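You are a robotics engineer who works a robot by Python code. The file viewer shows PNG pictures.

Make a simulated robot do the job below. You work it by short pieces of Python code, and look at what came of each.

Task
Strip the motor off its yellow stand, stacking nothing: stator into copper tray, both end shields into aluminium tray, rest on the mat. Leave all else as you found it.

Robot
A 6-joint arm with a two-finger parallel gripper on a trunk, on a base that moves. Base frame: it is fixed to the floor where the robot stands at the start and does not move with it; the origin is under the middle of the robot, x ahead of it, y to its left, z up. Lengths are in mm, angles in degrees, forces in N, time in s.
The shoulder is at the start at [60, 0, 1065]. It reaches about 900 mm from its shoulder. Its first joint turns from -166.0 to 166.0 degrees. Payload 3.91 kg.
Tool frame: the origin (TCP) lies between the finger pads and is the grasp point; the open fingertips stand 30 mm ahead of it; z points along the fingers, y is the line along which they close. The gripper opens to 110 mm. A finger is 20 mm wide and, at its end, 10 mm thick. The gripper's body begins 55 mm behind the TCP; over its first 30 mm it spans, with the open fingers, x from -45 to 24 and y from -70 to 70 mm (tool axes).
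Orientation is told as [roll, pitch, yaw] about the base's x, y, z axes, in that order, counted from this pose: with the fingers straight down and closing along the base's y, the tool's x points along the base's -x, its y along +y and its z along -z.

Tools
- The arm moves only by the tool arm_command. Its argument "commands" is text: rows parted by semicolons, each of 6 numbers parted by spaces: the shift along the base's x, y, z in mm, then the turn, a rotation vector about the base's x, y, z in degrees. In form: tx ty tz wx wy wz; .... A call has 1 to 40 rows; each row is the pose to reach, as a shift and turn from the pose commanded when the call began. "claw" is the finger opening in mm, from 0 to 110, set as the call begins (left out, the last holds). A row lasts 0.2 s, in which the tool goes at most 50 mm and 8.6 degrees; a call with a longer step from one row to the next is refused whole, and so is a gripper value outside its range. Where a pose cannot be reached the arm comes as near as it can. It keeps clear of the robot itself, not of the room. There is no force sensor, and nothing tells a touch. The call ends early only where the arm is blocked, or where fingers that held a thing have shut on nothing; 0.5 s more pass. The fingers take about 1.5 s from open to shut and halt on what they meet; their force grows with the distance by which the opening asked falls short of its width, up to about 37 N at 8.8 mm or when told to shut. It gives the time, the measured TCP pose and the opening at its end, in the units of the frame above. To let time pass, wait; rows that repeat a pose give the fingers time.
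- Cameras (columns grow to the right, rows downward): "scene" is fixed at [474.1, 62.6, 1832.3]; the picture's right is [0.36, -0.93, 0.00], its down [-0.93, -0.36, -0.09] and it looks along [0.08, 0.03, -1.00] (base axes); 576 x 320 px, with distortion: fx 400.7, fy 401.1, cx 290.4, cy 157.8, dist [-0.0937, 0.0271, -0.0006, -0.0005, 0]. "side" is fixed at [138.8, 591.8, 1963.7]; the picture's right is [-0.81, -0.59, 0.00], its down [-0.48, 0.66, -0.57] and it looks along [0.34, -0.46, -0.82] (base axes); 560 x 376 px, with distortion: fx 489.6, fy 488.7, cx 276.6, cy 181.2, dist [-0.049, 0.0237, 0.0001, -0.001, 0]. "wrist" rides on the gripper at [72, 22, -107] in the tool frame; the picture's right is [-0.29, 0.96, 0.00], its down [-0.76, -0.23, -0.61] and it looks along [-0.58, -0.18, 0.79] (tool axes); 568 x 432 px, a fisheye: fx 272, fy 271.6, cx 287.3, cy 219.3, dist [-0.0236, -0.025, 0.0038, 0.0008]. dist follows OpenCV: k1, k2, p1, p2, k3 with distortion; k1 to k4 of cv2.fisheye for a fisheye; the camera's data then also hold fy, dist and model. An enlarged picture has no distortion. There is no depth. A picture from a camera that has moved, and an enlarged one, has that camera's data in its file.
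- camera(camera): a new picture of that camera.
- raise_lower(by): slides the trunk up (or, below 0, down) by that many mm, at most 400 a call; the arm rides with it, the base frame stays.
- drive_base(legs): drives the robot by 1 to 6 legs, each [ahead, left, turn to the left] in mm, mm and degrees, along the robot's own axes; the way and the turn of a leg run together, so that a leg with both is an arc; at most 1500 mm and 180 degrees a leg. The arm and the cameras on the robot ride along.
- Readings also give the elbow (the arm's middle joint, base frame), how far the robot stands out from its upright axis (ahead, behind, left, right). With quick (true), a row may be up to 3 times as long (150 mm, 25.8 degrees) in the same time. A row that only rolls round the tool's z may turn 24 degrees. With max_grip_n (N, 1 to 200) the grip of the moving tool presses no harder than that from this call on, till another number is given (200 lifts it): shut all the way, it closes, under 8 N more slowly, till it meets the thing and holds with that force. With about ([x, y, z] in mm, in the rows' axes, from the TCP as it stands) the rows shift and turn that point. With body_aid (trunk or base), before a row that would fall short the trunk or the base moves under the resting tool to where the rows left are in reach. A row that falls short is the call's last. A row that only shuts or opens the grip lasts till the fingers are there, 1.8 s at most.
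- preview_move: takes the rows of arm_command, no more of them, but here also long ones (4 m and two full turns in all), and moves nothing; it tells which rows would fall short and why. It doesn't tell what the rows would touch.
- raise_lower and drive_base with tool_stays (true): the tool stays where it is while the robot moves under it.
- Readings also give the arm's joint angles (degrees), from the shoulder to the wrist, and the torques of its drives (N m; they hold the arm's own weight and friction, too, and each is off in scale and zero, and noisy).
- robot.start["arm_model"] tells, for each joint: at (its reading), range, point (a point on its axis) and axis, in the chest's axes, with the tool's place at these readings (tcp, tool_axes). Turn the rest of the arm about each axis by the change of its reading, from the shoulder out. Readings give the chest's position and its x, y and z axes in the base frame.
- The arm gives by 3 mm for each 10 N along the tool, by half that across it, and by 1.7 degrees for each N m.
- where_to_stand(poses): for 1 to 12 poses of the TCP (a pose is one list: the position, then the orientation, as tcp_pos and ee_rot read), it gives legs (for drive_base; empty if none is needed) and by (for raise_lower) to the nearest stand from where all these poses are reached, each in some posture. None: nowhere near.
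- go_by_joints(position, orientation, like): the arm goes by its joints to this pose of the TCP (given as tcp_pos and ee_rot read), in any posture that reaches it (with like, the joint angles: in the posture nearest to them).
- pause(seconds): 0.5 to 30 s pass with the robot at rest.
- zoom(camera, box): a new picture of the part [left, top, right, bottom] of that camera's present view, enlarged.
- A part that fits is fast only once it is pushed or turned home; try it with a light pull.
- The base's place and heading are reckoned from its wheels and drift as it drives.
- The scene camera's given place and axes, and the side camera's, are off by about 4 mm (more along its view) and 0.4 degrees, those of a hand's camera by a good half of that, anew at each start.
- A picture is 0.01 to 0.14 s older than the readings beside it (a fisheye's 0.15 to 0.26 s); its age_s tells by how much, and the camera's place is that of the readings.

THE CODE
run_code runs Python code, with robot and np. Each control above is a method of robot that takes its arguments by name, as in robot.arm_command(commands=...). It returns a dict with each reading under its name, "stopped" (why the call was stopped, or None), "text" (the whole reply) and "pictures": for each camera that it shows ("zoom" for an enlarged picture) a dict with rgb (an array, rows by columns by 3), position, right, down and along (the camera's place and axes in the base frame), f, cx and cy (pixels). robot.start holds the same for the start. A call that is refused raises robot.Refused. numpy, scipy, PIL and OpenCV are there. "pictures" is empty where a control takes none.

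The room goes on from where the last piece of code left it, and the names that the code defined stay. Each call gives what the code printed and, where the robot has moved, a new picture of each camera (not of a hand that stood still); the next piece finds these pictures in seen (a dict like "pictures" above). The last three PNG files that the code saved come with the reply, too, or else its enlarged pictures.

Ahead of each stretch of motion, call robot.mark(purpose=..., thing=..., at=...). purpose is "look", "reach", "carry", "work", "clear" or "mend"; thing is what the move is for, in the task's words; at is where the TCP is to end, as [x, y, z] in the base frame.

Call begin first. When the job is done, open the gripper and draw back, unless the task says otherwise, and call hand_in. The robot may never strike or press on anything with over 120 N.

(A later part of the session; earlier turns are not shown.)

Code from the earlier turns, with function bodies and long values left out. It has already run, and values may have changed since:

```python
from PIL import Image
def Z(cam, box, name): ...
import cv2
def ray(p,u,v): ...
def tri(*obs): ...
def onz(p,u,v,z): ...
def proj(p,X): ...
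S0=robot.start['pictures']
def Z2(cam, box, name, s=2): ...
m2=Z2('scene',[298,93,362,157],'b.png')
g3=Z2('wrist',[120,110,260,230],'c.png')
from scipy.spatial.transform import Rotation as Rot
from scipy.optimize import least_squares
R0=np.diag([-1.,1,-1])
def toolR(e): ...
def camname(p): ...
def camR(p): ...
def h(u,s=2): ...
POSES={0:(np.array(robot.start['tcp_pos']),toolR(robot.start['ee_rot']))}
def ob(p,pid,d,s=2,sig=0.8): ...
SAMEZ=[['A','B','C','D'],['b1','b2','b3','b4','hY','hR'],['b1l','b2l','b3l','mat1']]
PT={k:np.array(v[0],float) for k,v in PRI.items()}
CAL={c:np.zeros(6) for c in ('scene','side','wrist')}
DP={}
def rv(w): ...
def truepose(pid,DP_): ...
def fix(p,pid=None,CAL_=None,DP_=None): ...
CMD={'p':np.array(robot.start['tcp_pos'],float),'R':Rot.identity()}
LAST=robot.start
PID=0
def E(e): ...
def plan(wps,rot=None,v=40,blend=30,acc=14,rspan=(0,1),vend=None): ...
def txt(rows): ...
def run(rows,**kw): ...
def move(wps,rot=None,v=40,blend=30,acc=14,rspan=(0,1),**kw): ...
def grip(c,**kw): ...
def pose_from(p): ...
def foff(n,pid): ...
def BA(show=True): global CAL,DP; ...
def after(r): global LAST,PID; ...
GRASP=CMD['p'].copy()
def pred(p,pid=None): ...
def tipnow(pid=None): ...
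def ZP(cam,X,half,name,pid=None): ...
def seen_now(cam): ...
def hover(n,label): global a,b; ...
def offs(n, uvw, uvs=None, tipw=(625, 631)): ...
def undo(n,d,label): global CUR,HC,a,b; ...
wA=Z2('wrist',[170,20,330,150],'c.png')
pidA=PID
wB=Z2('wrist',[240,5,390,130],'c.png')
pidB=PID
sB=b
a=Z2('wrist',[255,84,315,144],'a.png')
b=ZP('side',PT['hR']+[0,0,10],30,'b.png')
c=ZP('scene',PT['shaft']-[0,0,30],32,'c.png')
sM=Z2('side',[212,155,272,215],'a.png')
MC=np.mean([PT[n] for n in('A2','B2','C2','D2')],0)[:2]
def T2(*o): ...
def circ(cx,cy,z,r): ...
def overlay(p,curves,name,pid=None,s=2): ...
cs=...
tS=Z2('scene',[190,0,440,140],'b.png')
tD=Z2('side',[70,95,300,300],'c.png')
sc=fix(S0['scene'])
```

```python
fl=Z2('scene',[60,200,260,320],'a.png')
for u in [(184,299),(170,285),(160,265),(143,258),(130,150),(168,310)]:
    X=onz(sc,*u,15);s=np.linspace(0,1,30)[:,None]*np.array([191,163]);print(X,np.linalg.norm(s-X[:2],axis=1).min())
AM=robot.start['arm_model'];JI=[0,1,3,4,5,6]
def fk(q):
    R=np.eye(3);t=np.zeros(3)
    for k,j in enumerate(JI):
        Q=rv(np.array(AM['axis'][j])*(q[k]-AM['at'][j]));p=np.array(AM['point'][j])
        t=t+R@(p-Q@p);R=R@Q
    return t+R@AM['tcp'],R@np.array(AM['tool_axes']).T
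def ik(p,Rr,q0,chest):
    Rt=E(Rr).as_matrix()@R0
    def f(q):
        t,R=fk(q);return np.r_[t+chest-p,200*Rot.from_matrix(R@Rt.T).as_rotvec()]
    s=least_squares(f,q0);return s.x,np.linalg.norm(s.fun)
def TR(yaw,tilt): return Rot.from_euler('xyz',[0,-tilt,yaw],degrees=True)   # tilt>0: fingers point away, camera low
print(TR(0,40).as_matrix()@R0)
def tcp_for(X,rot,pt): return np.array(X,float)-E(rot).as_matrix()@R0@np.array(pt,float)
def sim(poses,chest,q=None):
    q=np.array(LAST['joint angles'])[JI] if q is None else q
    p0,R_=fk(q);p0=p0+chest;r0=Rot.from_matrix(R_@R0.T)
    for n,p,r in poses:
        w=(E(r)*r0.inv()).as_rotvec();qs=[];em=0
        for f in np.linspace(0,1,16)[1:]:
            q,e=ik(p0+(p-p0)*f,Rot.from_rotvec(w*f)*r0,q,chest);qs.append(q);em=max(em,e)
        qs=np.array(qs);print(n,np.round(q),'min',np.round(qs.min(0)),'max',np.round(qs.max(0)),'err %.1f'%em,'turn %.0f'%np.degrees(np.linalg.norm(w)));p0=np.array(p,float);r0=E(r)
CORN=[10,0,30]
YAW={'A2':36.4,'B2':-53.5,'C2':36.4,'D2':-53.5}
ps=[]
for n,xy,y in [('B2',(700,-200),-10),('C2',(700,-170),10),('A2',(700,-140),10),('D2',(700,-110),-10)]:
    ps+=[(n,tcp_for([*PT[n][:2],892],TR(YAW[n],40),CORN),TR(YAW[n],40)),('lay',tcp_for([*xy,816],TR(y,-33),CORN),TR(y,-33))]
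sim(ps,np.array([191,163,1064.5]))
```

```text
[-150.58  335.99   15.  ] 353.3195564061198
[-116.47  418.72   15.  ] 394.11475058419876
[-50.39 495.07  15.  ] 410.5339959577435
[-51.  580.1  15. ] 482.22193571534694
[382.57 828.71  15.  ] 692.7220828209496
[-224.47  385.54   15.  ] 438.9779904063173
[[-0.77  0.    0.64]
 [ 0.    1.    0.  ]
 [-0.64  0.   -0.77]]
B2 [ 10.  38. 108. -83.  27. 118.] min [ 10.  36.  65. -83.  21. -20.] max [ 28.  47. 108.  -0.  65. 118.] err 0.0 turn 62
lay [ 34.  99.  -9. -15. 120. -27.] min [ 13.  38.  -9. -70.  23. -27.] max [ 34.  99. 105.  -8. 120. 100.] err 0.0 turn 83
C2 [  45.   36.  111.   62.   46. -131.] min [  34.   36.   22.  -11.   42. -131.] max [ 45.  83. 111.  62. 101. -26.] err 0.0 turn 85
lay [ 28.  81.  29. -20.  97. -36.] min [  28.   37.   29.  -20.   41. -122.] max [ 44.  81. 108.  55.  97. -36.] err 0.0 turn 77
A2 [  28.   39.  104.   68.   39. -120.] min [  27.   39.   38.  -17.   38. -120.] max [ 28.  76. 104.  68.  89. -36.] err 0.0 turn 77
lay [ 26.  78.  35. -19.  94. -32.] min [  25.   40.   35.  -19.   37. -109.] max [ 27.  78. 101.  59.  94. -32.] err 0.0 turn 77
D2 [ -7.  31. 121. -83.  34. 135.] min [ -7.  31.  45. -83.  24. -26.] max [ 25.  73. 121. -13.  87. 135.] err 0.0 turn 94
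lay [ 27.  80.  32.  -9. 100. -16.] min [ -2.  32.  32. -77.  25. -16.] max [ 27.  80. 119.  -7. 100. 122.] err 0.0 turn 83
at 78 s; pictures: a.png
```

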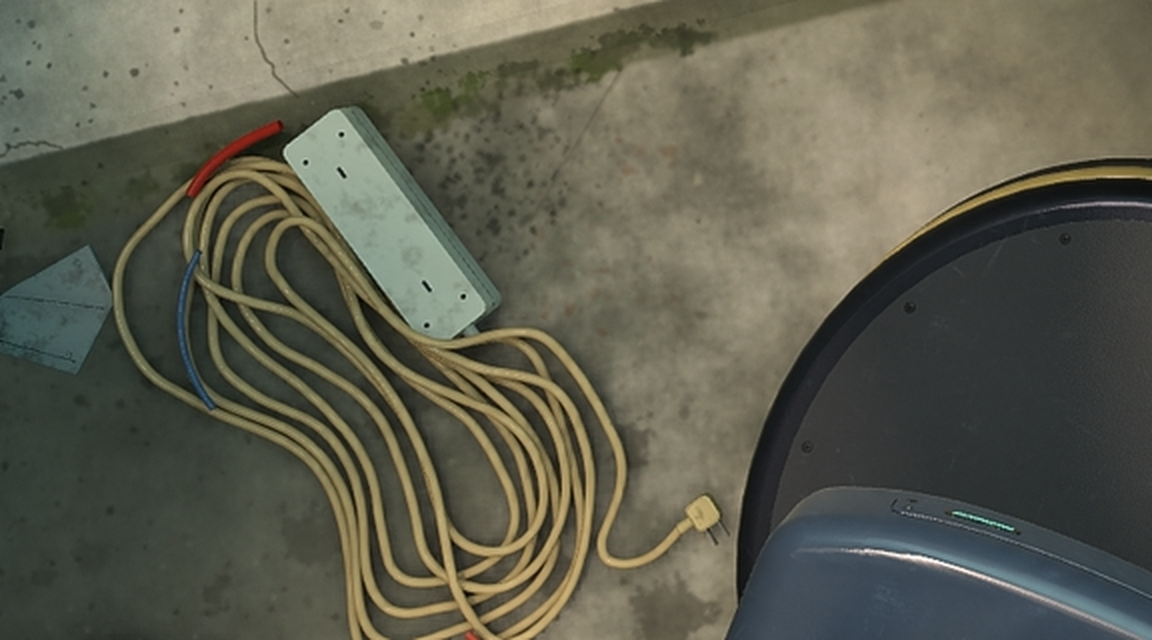

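```python
r=move([553.4,-269.1,1080],v=35)
robot.mark(purpose='reach',thing='loose screws',at=[680,5,921])
r=robot.drive_base(legs=[[190,150,0]]);print(r['text']);after(r)
a=Z2('wrist',[290,0,470,130],'a.png');pred(a)
b=Z2('wrist',[100,0,280,130],'b.png');pred(b)
c=ZP('side',POSES[PID][0],35,'c.png');pred(c)
```

```text
PID 18 t 79.7 cmd [ 553.4 -269.1 1080. ] tcp [551.6, -270.5, 1080.1] [0.1, 0.1, -4.6] cam-tcp [ 552.23 -271.34 1079.5 ] [ 0.07  0.13 -4.67] grip 60.0 stopped None
   q [28.8, 43.6, 0.0, 52.1, 0.0, 84.4, -24.0] tau [0.21, -18.65, -0.04, -7.14, -0.03, 0.05, 0.0] chest [1.4, -0.7, 1064.8]
time: 81.3
tcp_pos: [741.9, -116.4, 1080.2]
ee_rot: [0.0, 0.2, -4.6]
grip_width: 60.0
joint angles: [28.8, 43.4, 0.0, 52.3, 0.0, 84.4, -24.1]
joint torques: [1.57, -19.82, -0.11, -6.92, -0.15, 0.01, 0.0]
elbow: [447.7, 42.9, 1349.6]
trunk travel left (down, up): [-505.0, 85.0]
robot x, y, heading: [189.3, 149.8, 0.4]
stands out: [606.0, 296.0, 296.0, 326.0]
chest position: [190.9, 151.8, 1064.2]
chest axes: [[1.0, 0.0048, -0.0025], [-0.0048, 1.0, -0.0011], [0.0025, 0.0012, 1.0]]
PID 19 t 81.3 cmd [ 553.4 -269.1 1080. ] tcp [741.9, -116.4, 1080.2] [0.0, 0.2, -4.6] cam-tcp [ 741.49 -116.31 1078.94] [ 0.01  0.2  -4.48] grip 60.0 stopped None
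   q [28.8, 43.4, 0.0, 52.3, 0.0, 84.4, -24.1] tau [1.57, -19.82, -0.11, -6.92, -0.15, 0.01, 0.0] chest [190.9, 151.8, 1064.2]
{'A': (650, 607), 'B': (298, 706), 'C': (291, 183), 'D': (747, 19), 'pin1': (667, 393), 'shaft': (583, 354), 'A2': (659, 608), 'B2': (303, 707), 'C2': (298, 177), 'D2': (760, 11), 'pin2': (148, 557)}
{'T_fr1': (1038, 1068), 'T_fr2': (1065, 1121), 'b4': (615, 757), 'hR': (640, 610), 'b1': (979, 586), 'b1l': (1014, 618), 'b2': (878, 297), 'b2l': (943, 403), 'b3': (461, 545), 'b3l': (604, 586), 'hY': (813, 519), 'mat1': (14, 583), 'p1': (344, 533), 'p2': (198, 352), 'p3': (498, 476), 'p4': (577, 593), 'yel': (505, 299)}
{'T_fr1': (681, 423), 'T_fr2': (624, 389), 'T_fl1': (513, 559), 'T_fl2': (454, 522), 'T_s1': (397, 326), 'T_s2': (432, 348)}
at 81 s; pictures: scene, wrist, side, a.png, b.png, c.png
```

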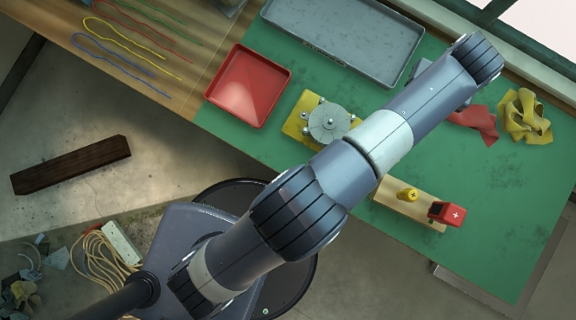

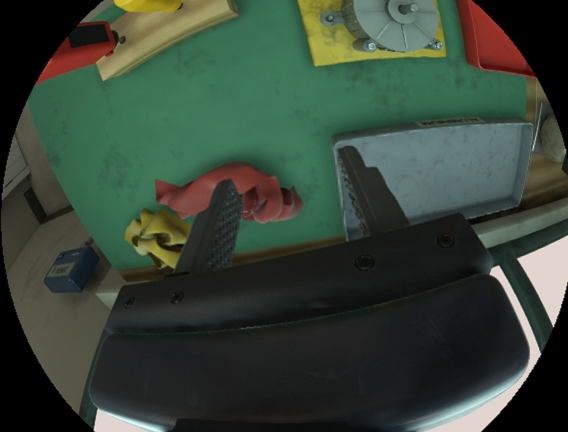

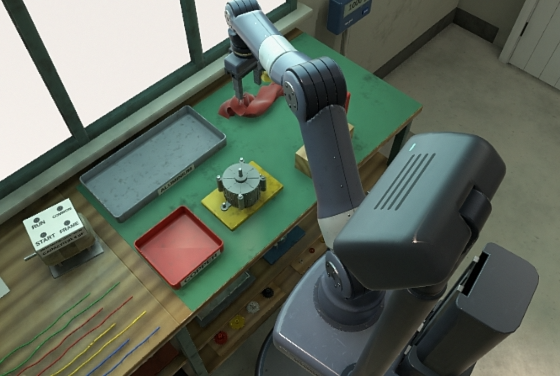

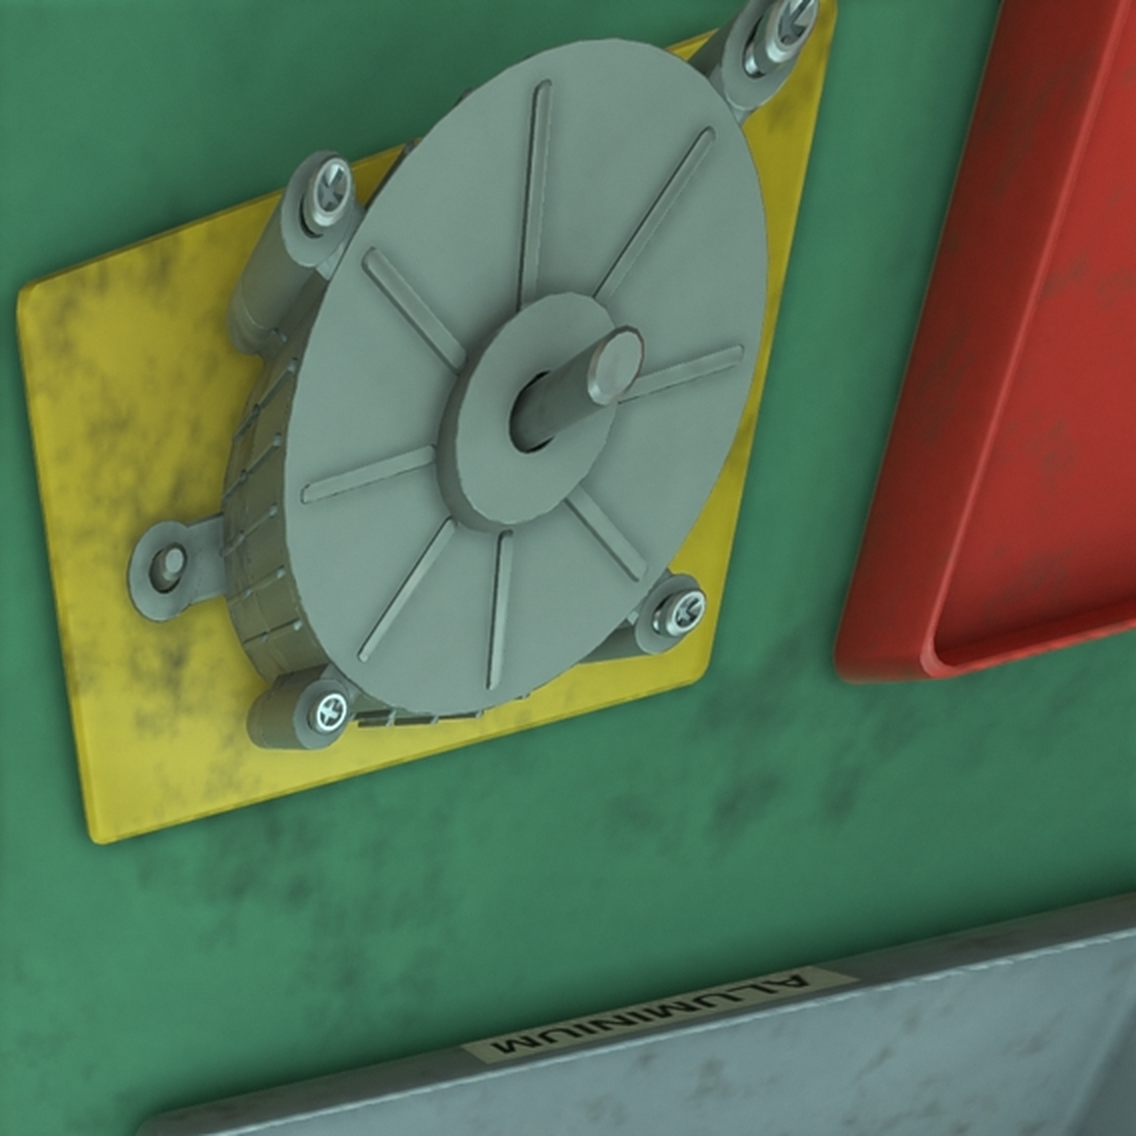

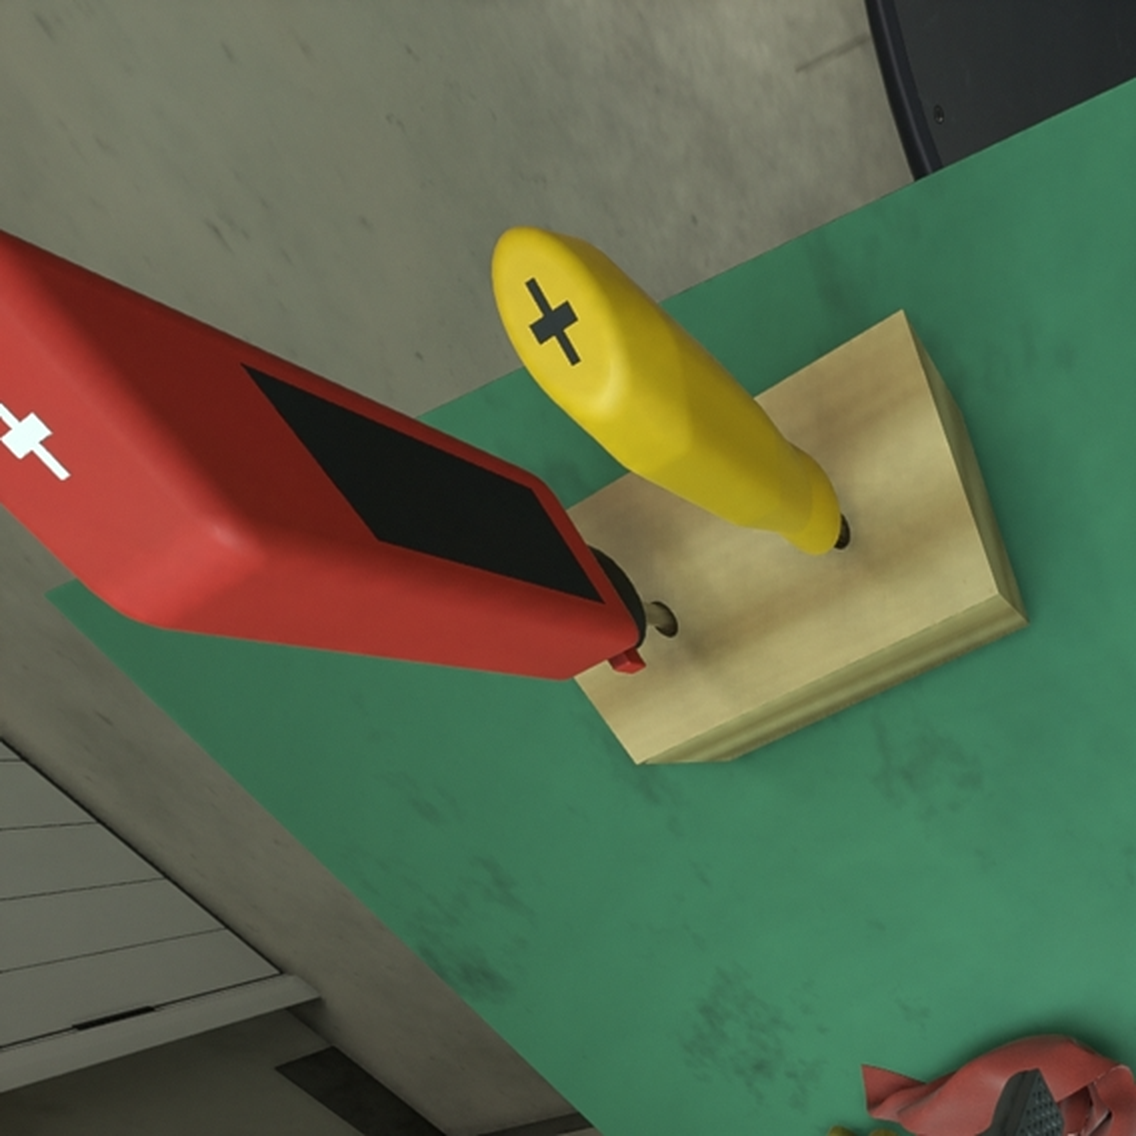

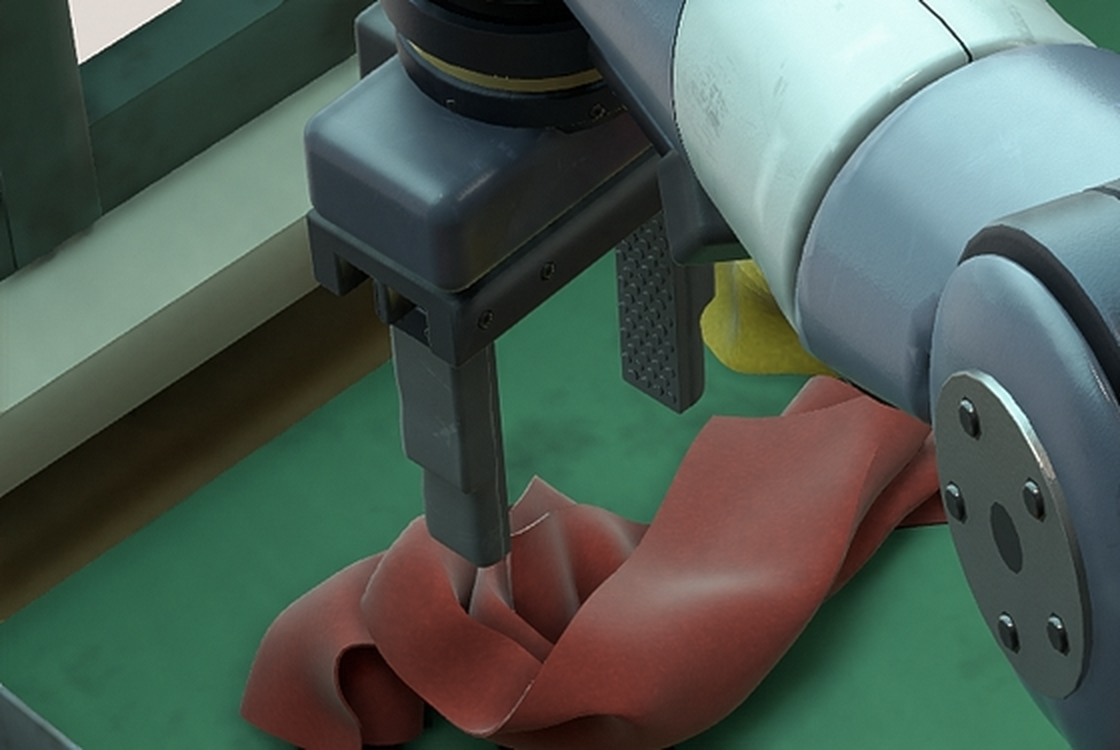

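```python
def locate(obs,pid=None,sp=(6,6,1.,.15,.15,.6)):
    pid=PID if pid is None else pid
    d0=DRIFT(POSES[pid][0])
    def f(d):
        D={pid:d};r=[]
        for p,dd in obs:
            q=fix(p,pid,CAL,D);t,R=truepose(pid,D)
            for n,(u,v) in dd.items():
                X=(t+R@(PT[n]+foff(n,pid))) if n.startswith('T_') else PT[n]
                r+=list((proj(q,X)-[h(u),h(v)])/max(.8,0.2*p['f']/np.dot(X-q['position'],q['along'])))
        return np.r_[r,(d-d0)/sp]
    s=least_squares(f,d0,loss='soft_l1');DP[pid]=s.x
    t,R=truepose(pid,DP);print('d',s.x,'rms',s.fun[:-6].std(),'true',t,Rot.from_matrix(R@R0.T).as_euler('xyz',degrees=True),'true-cmd',t-CMD['p'],np.degrees((Rot.from_matrix(R@R0.T)*CMD['R'].inv()).as_rotvec()))
    return t,R
DRIFT=lambda p:np.zeros(6)
CMD['p']=np.array([743.2,-115.2,1080.])
t,R=locate([(a,dict(A2=(688,611),B2=(332,713),C2=(333,186),shaft=(620,362),pin2=(173,561))),
 (b,dict(b1=(998,593),b1l=(1029,623),b2=(903,310),b4=(637,764),yel=(553,321),mat1=(46,594))),
 (c,dict(T_fr1=(681,413),T_fr2=(623,378)))])
```

```text
d [-4.07 -6.28  0.78 -0.19  0.04 -0.24] rms 4.946974112292889 true [ 737.42 -122.59 1079.71] [-0.18  0.23 -4.72] true-cmd [-5.78 -7.39 -0.29] [-0.16  0.24 -0.02]
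at 81 s; pictures: none, as the robot has not moved
```

```python
print({k:v for k,v in c.items() if k!='rgb'},camname(c))
print(seen['scene']['position'],seen['side']['position'])
pred(a);pred(b);pred(c)
```

```text
{'position': array([ 138.8,  591.8, 1963.7]), 'right': array([-0.81, -0.59,  0.  ]), 'down': array([-0.48,  0.66, -0.57]), 'along': array([ 0.34, -0.46, -0.82]), 'f': 2603.1, 'cx': 432.5, 'cy': 717.6, 'age_s': 0.111} side
[ 474.1   62.6 1832.3] [ 138.8  591.8 1963.7]
{'A': (679, 611), 'B': (326, 711), 'C': (326, 193), 'D': (783, 27), 'pin1': (695, 397), 'shaft': (619, 361), 'A2': (688, 612), 'B2': (332, 713), 'C2': (332, 188), 'D2': (796, 19), 'pin2': (174, 563)}
{'T_fr1': (1038, 1068), 'T_fr2': (1065, 1121), 'b4': (637, 763), 'hR': (664, 618), 'b1': (998, 592), 'b1l': (1030, 622), 'b2': (902, 308), 'b2l': (961, 410), 'b3': (488, 556), 'b3l': (625, 594), 'hY': (836, 527), 'mat1': (47, 594), 'p1': (389, 549), 'p2': (251, 373), 'p3': (532, 489), 'p4': (607, 604), 'red': (45, 449), 'yel': (552, 320)}
{'T_fr1': (710, 412), 'T_fr2': (653, 378), 'T_fl1': (542, 549), 'T_fl2': (483, 512), 'T_s1': (427, 316), 'T_s2': (462, 337)}
at 81 s; pictures: none, as the robot has not moved
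```

```python
x1=Z2('side',[212,155,272,215],'a.png');pred(x1)
x2=Z2('scene',[298,93,362,157],'b.png');pred(x2)
x3=Z2('side',[205,40,295,200],'c.png');pred(x3)
print(x1['cx'],x1['cy'],x1['f'],sM['cx'],sM['cy'],sM['f'])
```

```text
{'A': (269, 284), 'B': (556, 62), 'C': (824, 281), 'D': (538, 514), 'pin1': (333, 607), 'shaft': (536, 174), 'A2': (266, 273), 'B2': (553, 52), 'C2': (821, 271), 'D2': (535, 503), 'pin2': (779, 248)}
{'A': (500, 67), 'B': (806, 239), 'C': (634, 542), 'D': (328, 368), 'pin1': (315, 208), 'shaft': (583, 273), 'A2': (502, 62), 'B2': (809, 234), 'C2': (636, 538), 'D2': (329, 364), 'pin2': (783, 472)}
{'T_fr1': (616, 215), 'T_fr2': (591, 200), 'T_fl1': (543, 274), 'T_fl2': (517, 258), 'b4': (959, 354), 'T_s1': (492, 172), 'T_s2': (508, 182), 'hR': (954, 428), 'A': (415, 647), 'B': (522, 564), 'C': (622, 646), 'D': (515, 733), 'b1': (773, 530), 'b1l': (769, 599), 'b2': (863, 590), 'b2l': (856, 657), 'b3': (1048, 408), 'b3l': (1034, 478), 'hY': (871, 508), 'p1': (937, 297), 'p2': (973, 319), 'p3': (962, 392), 'p4': (927, 371), 'red': (983, 251), 'shaft': (514, 605), 'yel': (883, 372), 'T_tip': (575, 403), 'A2': (414, 643), 'B2': (521, 560), 'C2': (621, 642), 'D2': (514, 729), 'pin2': (605, 633)}
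495.5 163.9 3052.9 495.5 163.9 3052.9
at 81 s; pictures: a.png, b.png, c.png
```

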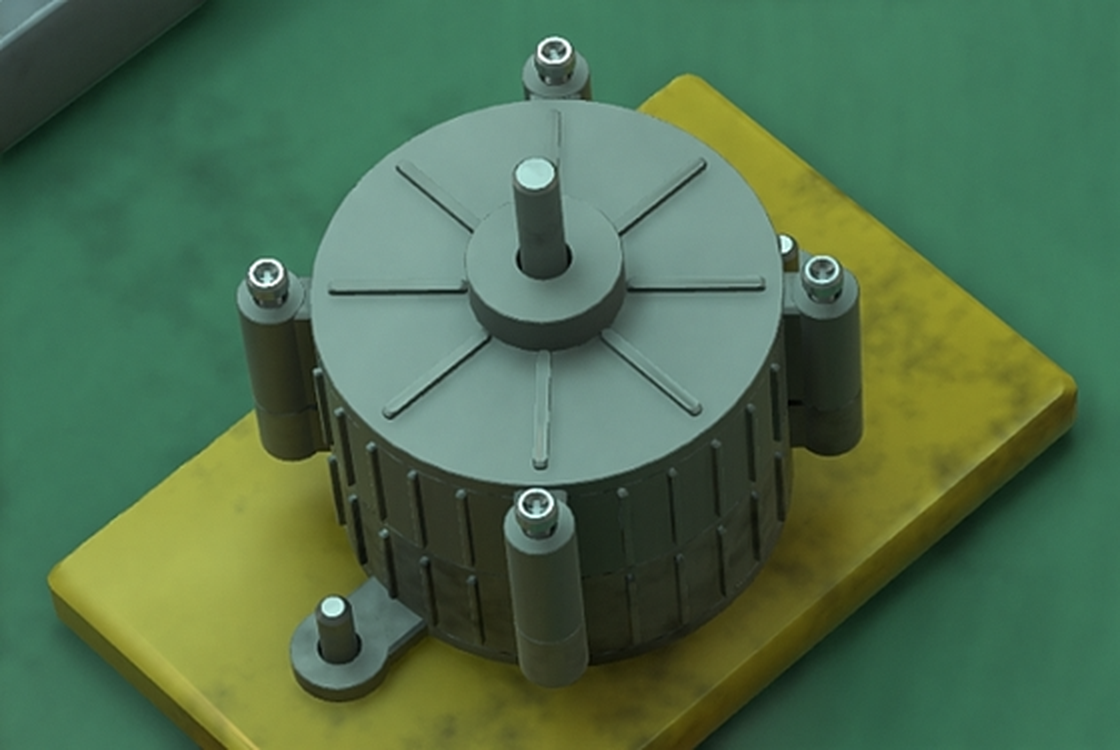

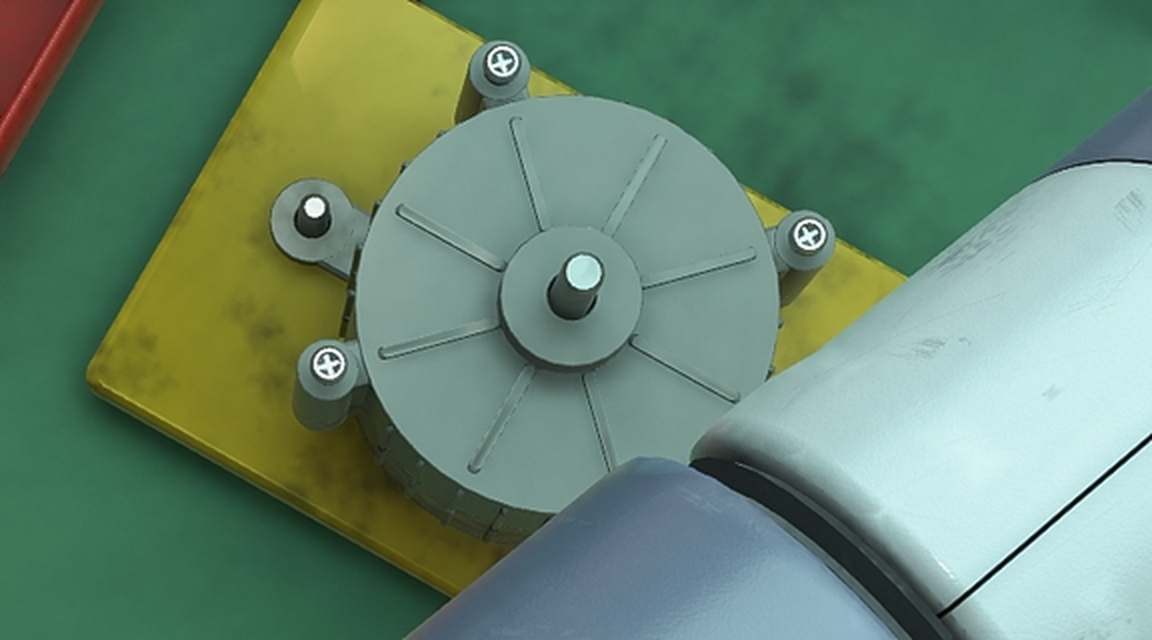

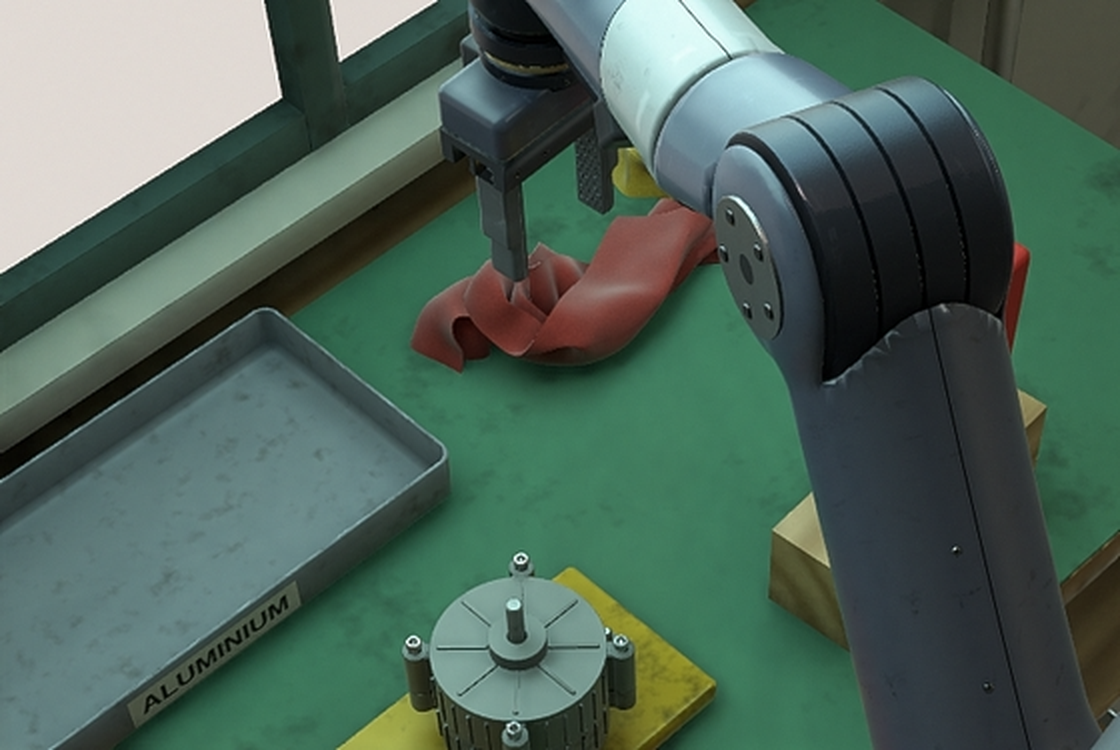

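```python
r=robot.pause(seconds=0.5);after(r)
a=Z2('wrist',[290,0,470,130],'a.png');pred(a)
b=Z2('wrist',[100,0,280,130],'b.png');pred(b)
c=ZP('side',POSES[19][0],35,'c.png');pred(c)
```

```text
PID 20 t 81.8 cmd [ 743.2 -115.2 1080. ] tcp [741.0, -116.1, 1079.9] [0.1, 0.3, -4.4] cam-tcp [ 741.71 -116.15 1079.27] [ 0.26  0.1  -4.48] grip 60.0 stopped None
   q [28.8, 43.6, 0.0, 52.1, 0.0, 84.5, -24.0] tau [0.39, -19.34, -0.07, -7.24, -0.03, 0.05, -0.01] chest [189.9, 151.1, 1063.3]
{'A': (643, 607), 'B': (294, 705), 'C': (286, 183), 'D': (739, 20), 'pin1': (660, 393), 'shaft': (576, 353), 'A2': (652, 607), 'B2': (299, 706), 'C2': (292, 177), 'D2': (752, 12), 'pin2': (143, 556)}
{'T_fr1': (1039, 1068), 'T_fr2': (1065, 1121), 'b4': (610, 756), 'hR': (636, 609), 'b1': (976, 585), 'b1l': (1011, 617), 'b2': (874, 295), 'b2l': (939, 402), 'b3': (455, 544), 'b3l': (599, 585), 'hY': (810, 518), 'mat1': (2, 581), 'p1': (338, 531), 'p2': (189, 348), 'p3': (493, 474), 'p4': (572, 592), 'yel': (499, 296)}
{'T_fr1': (679, 422), 'T_fr2': (622, 388), 'T_fl1': (511, 558), 'T_fl2': (452, 521), 'T_s1': (396, 324), 'T_s2': (432, 346)}
at 82 s; pictures: scene, wrist, side, a.png, b.png, c.png
```

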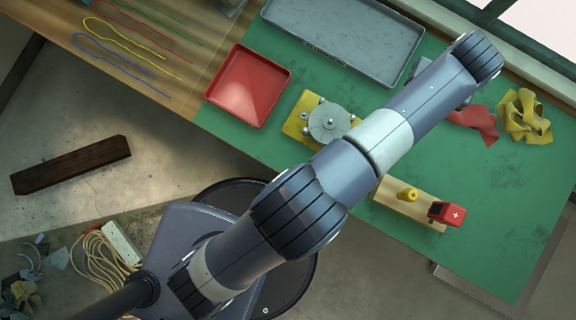

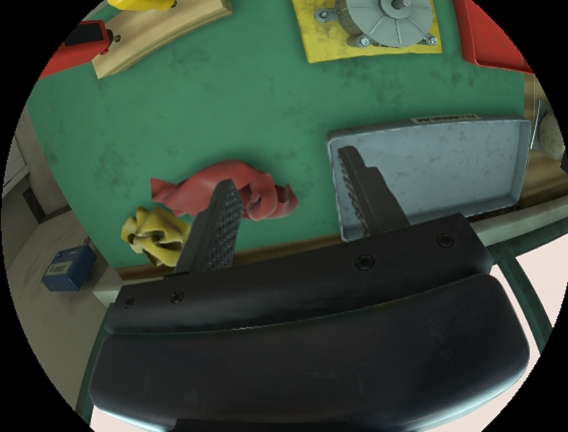

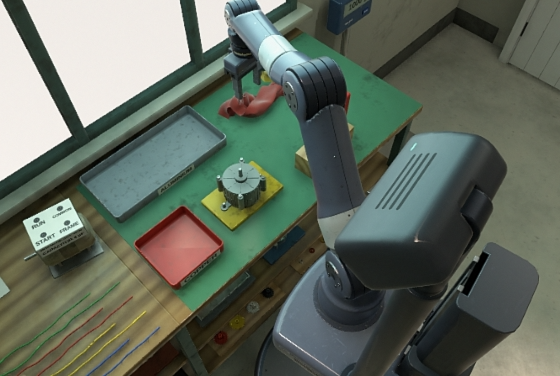

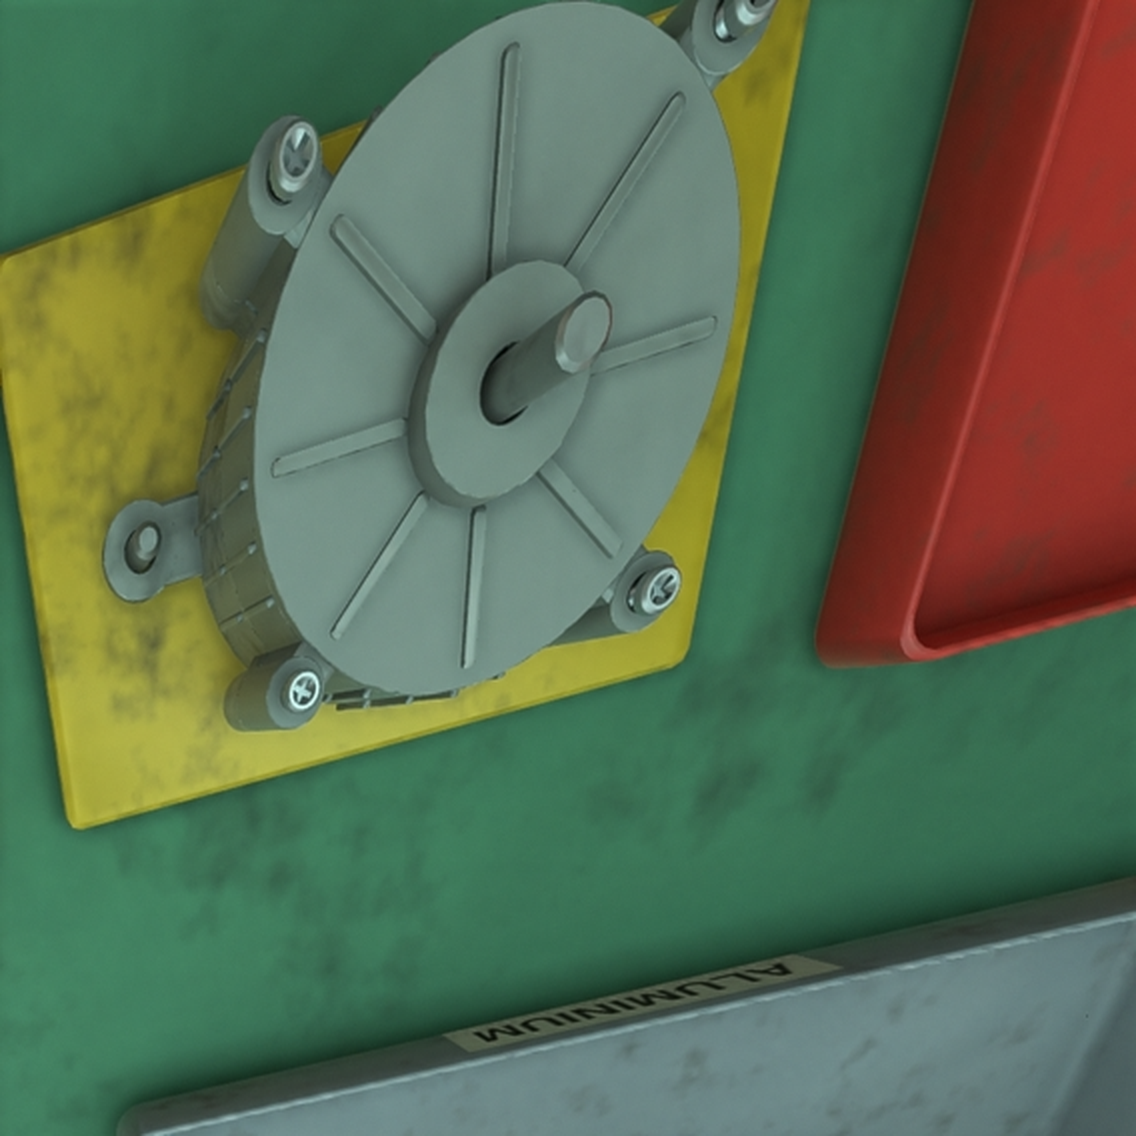

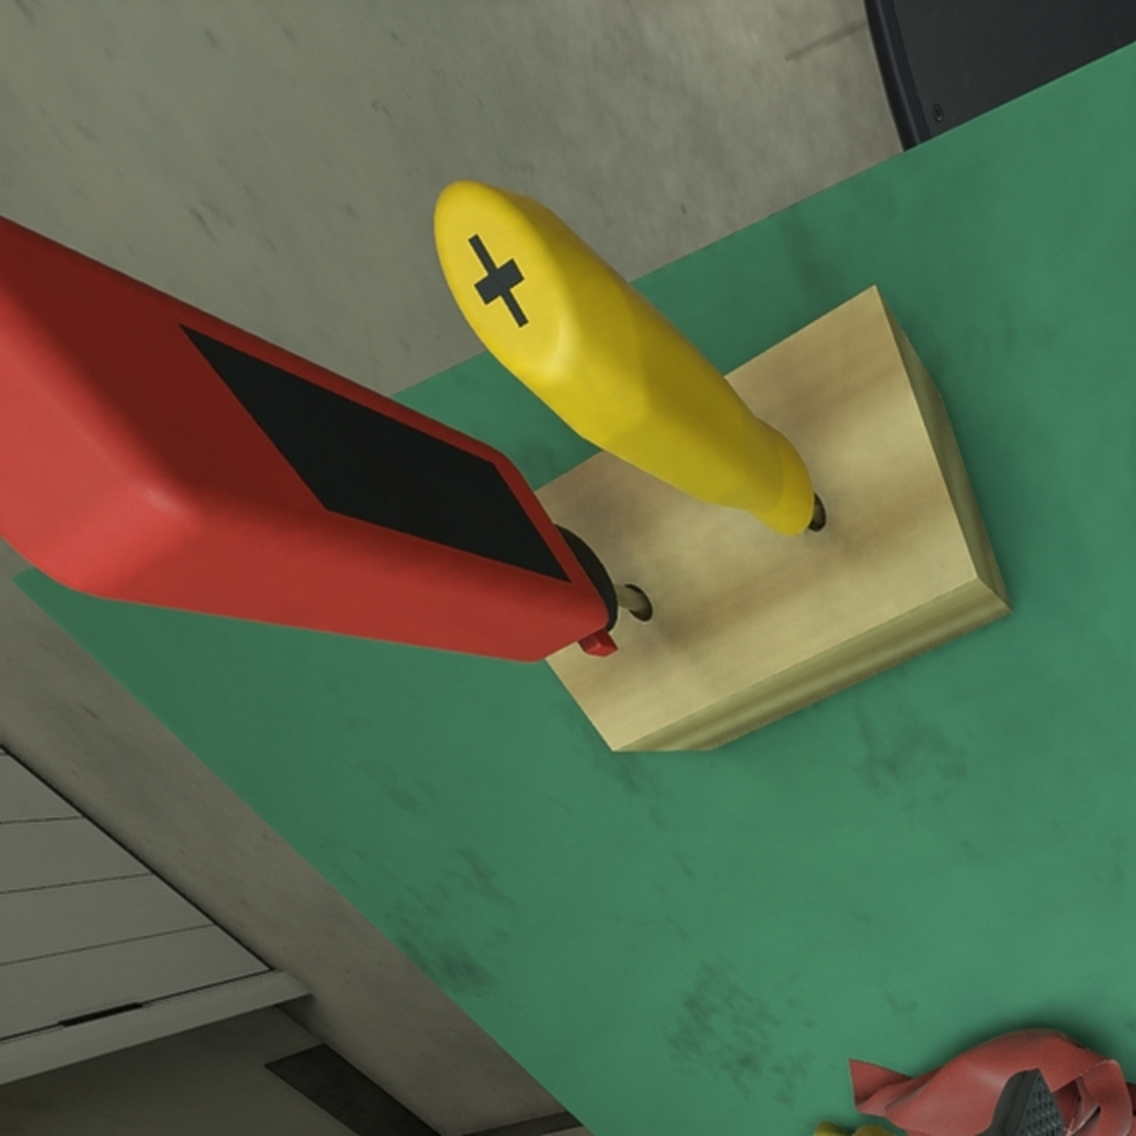

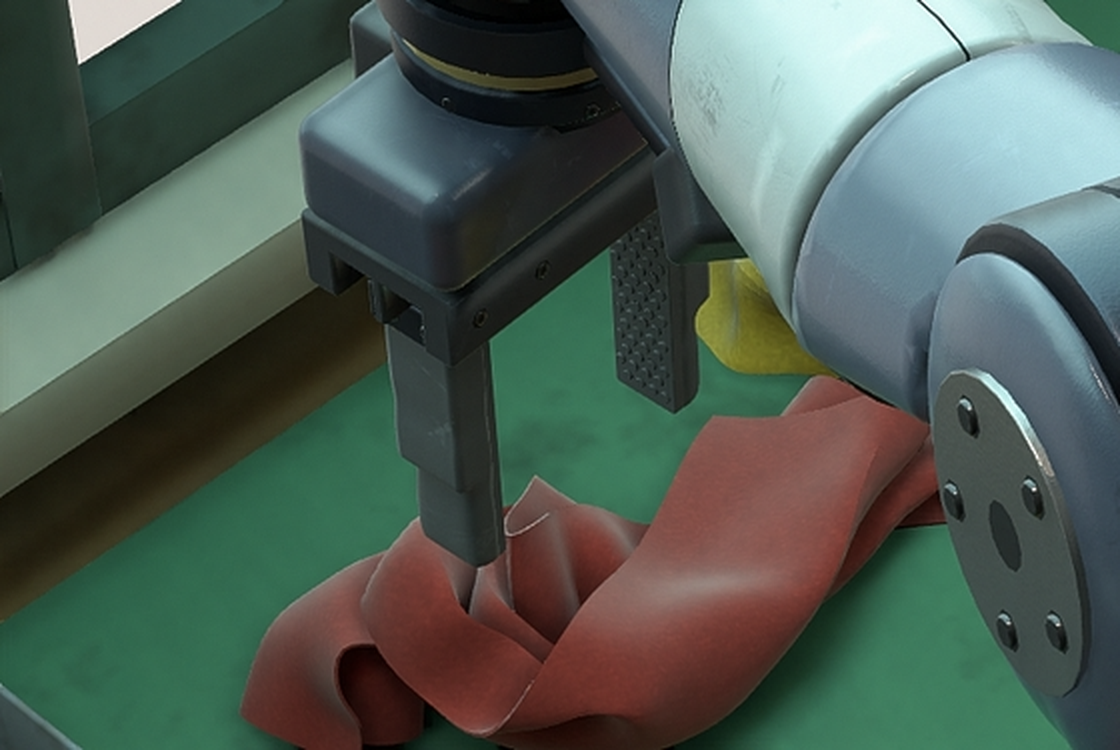

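```python
t,R=locate([(a,dict(A2=(663,588),B2=(304,691),C2=(299,153),shaft=(589,329),pin2=(147,541))),
 (b,dict(b1=(977,576),b1l=(1013,610),b2=(876,285),b4=(612,751),yel=(499,281),mat1=(13,578))),
 (c,dict(T_fr1=(675,413),T_fr2=(617,379)))])
CH=np.array([191,151,1064.3])
ps=[]
LAY={'B2':(662,-186),'C2':(668,-159),'A2':(674,-132),'D2':(680,-105)}
for n in LAY:
    ps+=[(n,tcp_for([*PT[n][:2],892],TR(YAW[n],40),CORN),TR(YAW[n],40)),('lay',tcp_for([*LAY[n],816],TR(0,-33),CORN),TR(0,-33))]
sim(ps,CH)
def prev(p,r):
    w=np.degrees((E(r)*CMD['R'].inv()).as_rotvec());return robot.preview_move(commands=txt([np.r_[np.array(p)-CMD['p'],w]]))['text']
for n,p,r_ in ps: print(n,prev(p,r_))
```

```text
d [ 2.24 -1.21  0.71 -0.3   0.05 -0.16] rms 0.5536624630016546 true [ 743.96 -117.36 1079.98] [-0.04  0.12 -4.63] true-cmd [ 0.76 -2.16 -0.02] [-0.03  0.13  0.07]
B2 [  8.  37. 108. -82.  28. 119.] min [  8.  32.  58. -82.  24. -20.] max [ 28.  41. 108.  -0.  78. 119.] err 0.0 turn 62
lay [ 32.  78.  37. -17.  95. -29.] min [ 11.  38.  37. -71.  23. -29.] max [ 32.  78. 106. -11.  95. 102.] err 0.0 turn 88
C2 [  44.   36.  112.   63.   45. -132.] min [  32.   36.   46.  -14.   40. -132.] max [ 44.  72. 112.  63.  87. -30.] err 0.0 turn 80
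lay [ 29.  76.  40. -15.  93. -26.] min [  29.   36.   40.  -15.   40. -122.] max [ 42.  76. 110.  57.  93. -26.] err 0.0 turn 80
A2 [  26.   39.  105.   69.   38. -120.] min [  26.   39.   47.  -13.   36. -120.] max [ 29.  71. 105.  69.  87. -28.] err 0.0 turn 80
lay [ 27.  75.  43. -14.  92. -24.] min [  25.   39.   43.  -14.   36. -109.] max [ 27.  75. 102.  60.  92. -24.] err 0.0 turn 80
D2 [ -9.  31. 121. -81.  35. 135.] min [ -9.  31.  52. -81.  25. -19.] max [ 26.  69. 121. -10.  85. 135.] err 0.0 turn 88
lay [ 24.  74.  45. -13.  92. -21.] min [ -4.  32.  45. -76.  25. -21.] max [ 24.  74. 119. -10.  92. 122.] err 0.0 turn 88
B2 every row is in reach
lay every row is in reach
C2 every row is in reach
lay every row is in reach
A2 every row is in reach
lay every row is in reach
D2 every row is in reach
lay every row is in reach
at 82 s; pictures: scene, wrist, side
```

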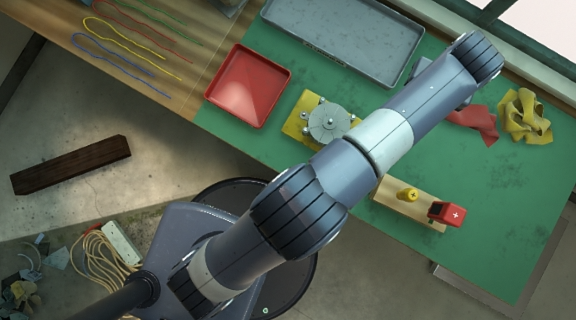

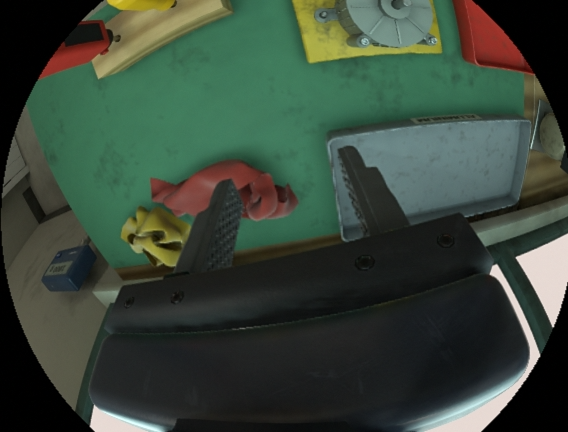

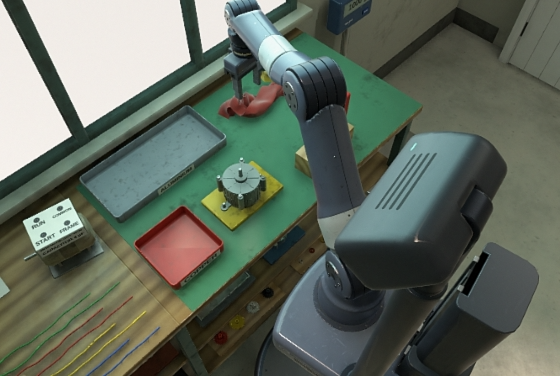

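```python
CMD['p']=t.copy();DRIFT=lambda p:np.array([2.2,-1.0,0.3,0,0,-0.1])
def boxpts(lo,hi,st=6):
    g=[np.linspace(l,h_,max(2,int((h_-l)/st)+1)) for l,h_ in zip(lo,hi)]
    P=np.stack(np.meshgrid(*g),-1).reshape(-1,3);return P[((P==lo)|(P==hi)).any(1)]
def toolpts(w):
    F=[boxpts([-10,w/2,12],[10,w/2+10,30],2.5),boxpts([-10,w/2,-55],[10,w/2+17,12],4)]
    F=np.vstack(F);F=np.vstack([F,F*[1,-1,1]])
    th=np.linspace(0,6.28,30)
    B=np.vstack([boxpts([-24,-70,-112],[24,70,-55]),boxpts([-45,-25,-112],[-24,25,-62]),boxpts([58,3,-143],[103,47,-97])]+[np.c_[50*np.cos(th),50*np.sin(th),0*th+z] for z in range(-260,-110,10)])
    return F,B
def cyl(c,r,z0,z1): return lambda P:np.hypot(np.maximum(np.hypot(P[:,0]-c[0],P[:,1]-c[1])-r,0),np.maximum(np.maximum(P[:,2]-z1,z0-P[:,2]),0))
def box(c,hx,hy,z1,yaw):
    Q=rv([0,0,yaw])
    def f(P):
        L=(P-[c[0],c[1],0])@Q;return np.linalg.norm(np.maximum(np.c_[abs(L[:,0])-hx,abs(L[:,1])-hy,L[:,2]-z1],0),axis=1)
    return f
def NT(n,t): return (rv([0,0,-8.55])@[n,t,0])[:2]
def tray(n,t,hn,ht):
    W=[box(NT(n+s*hn,t),2,ht,841,-8.55) for s in(1,-1)]+[box(NT(n,t+s*ht),hn,2,841,-8.55) for s in(1,-1)]
    return lambda P:np.min([w(P) for w in W],0)
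OB={'mat':lambda P:P[:,2]-803,'stand':box(MC,65,100,816,-8.55),'motor':cyl(MC,52,816,893.5),'hub':cyl(MC,17,893,905),'shaft':cyl(MC,5,893,935),
 'block':box((557,-228.5),35,95,873,-4.5),'yellow':cyl((560.5,-183),17,873,999),'red':cyl((552,-270),35,873,1029),'al':tray(912,232,93,198),'cu':tray(641.5,362,83,83),
 'rag':box((845,-285),55,125,850,-15)}
for n in LAY: OB['ear'+n]=cyl(PT[n],7,845,891)
def check(rows,w,held=None,skip=()):
    F,B=toolpts(w);sets={'fingers':F,'body':B}
    if held is not None: sets['held']=held
    best={}
    rr=np.vstack([np.zeros(6),rows]);rr=np.vstack([rr,(rr[1:]+rr[:-1])/2])
    for i,r_ in enumerate(rr):
        R=rv(r_[3:])@CMD['R'].as_matrix()@R0;p=CMD['p']+r_[:3]
        for k,P in sets.items():
            W=P@R.T+p
            for n,f in OB.items():
                if n in skip: continue
                d=f(W).min()
                if d<best.get((k,n),(25,))[0]: best[k,n]=(round(float(d),1),i)
    print(len(rows),'rows; near:',best)
n='B2';rot=TR(YAW[n],40);hv=tcp_for([*PT[n][:2],905],rot,CORN)
rows=plan([hv+[0,0,45],hv],rot,rspan=(0,.85),blend=35);check(rows,20)
```

```text
12 rows; near: {('fingers', 'motor'): (14.1, 12), ('fingers', 'earB2'): (14.3, 12), ('fingers', 'shaft'): (24.1, 12)}
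at 82 s; pictures: none, as the robot has not moved
```

```python
robot.mark(purpose='reach',thing='first loose screw',at=(hv-[0,0,12.7]).tolist())
r=run(rows,claw=20)
a=Z2('wrist',[245,115,335,205],'a.png');pred(a)
b=ZP('side',PT[n],25,'b.png');pred(b)
c=ZP('scene',PT[n],25,'c.png');pred(c)
```

```text
PID 21 t 84.5 cmd [688.43  -4.08 934.41] tcp [686.6, -3.1, 934.3] [-0.4, -39.8, -53.1] cam-tcp [684.07  -3.2  933.45] [ -0.38 -39.82 -53.13] grip 19.7 stopped None
   q [7.9, 35.2, 0.0, 108.0, -77.3, 28.2, 113.8] tau [0.63, -14.36, -0.07, -4.11, -0.33, 0.28, 0.0] chest [189.7, 151.5, 1063.4]
{'T_fr1': (264, 702), 'T_fr2': (393, 1031), 'T_fl1': (701, 577), 'T_fl2': (805, 929), 'B': (514, 481), 'shaft': (268, 812), 'T_tip': (547, 22), 'B2': (538, 550)}
{'T_fr1': (639, 374), 'T_fr2': (638, 267), 'T_fl1': (523, 375), 'T_fl2': (521, 267), 'T_s1': (395, 302), 'T_s2': (396, 367), 'A': (226, 657), 'B': (570, 390), 'C': (892, 653), 'shaft': (546, 524), 'T_tip': (628, 287), 'A2': (223, 643), 'B2': (567, 377), 'C2': (889, 640), 'pin2': (839, 613)}
{'T_fr1': (586, 394), 'T_fr2': (675, 361), 'T_fl1': (555, 285), 'T_fl2': (644, 250), 'T_s1': (379, 173), 'T_s2': (326, 195), 'A': (185, 112), 'B': (576, 331), 'shaft': (290, 376), 'T_tip': (964, 308), 'A2': (188, 105), 'B2': (579, 325), 'pin2': (547, 629)}
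at 85 s; pictures: scene, wrist, side, a.png, b.png, c.png
```

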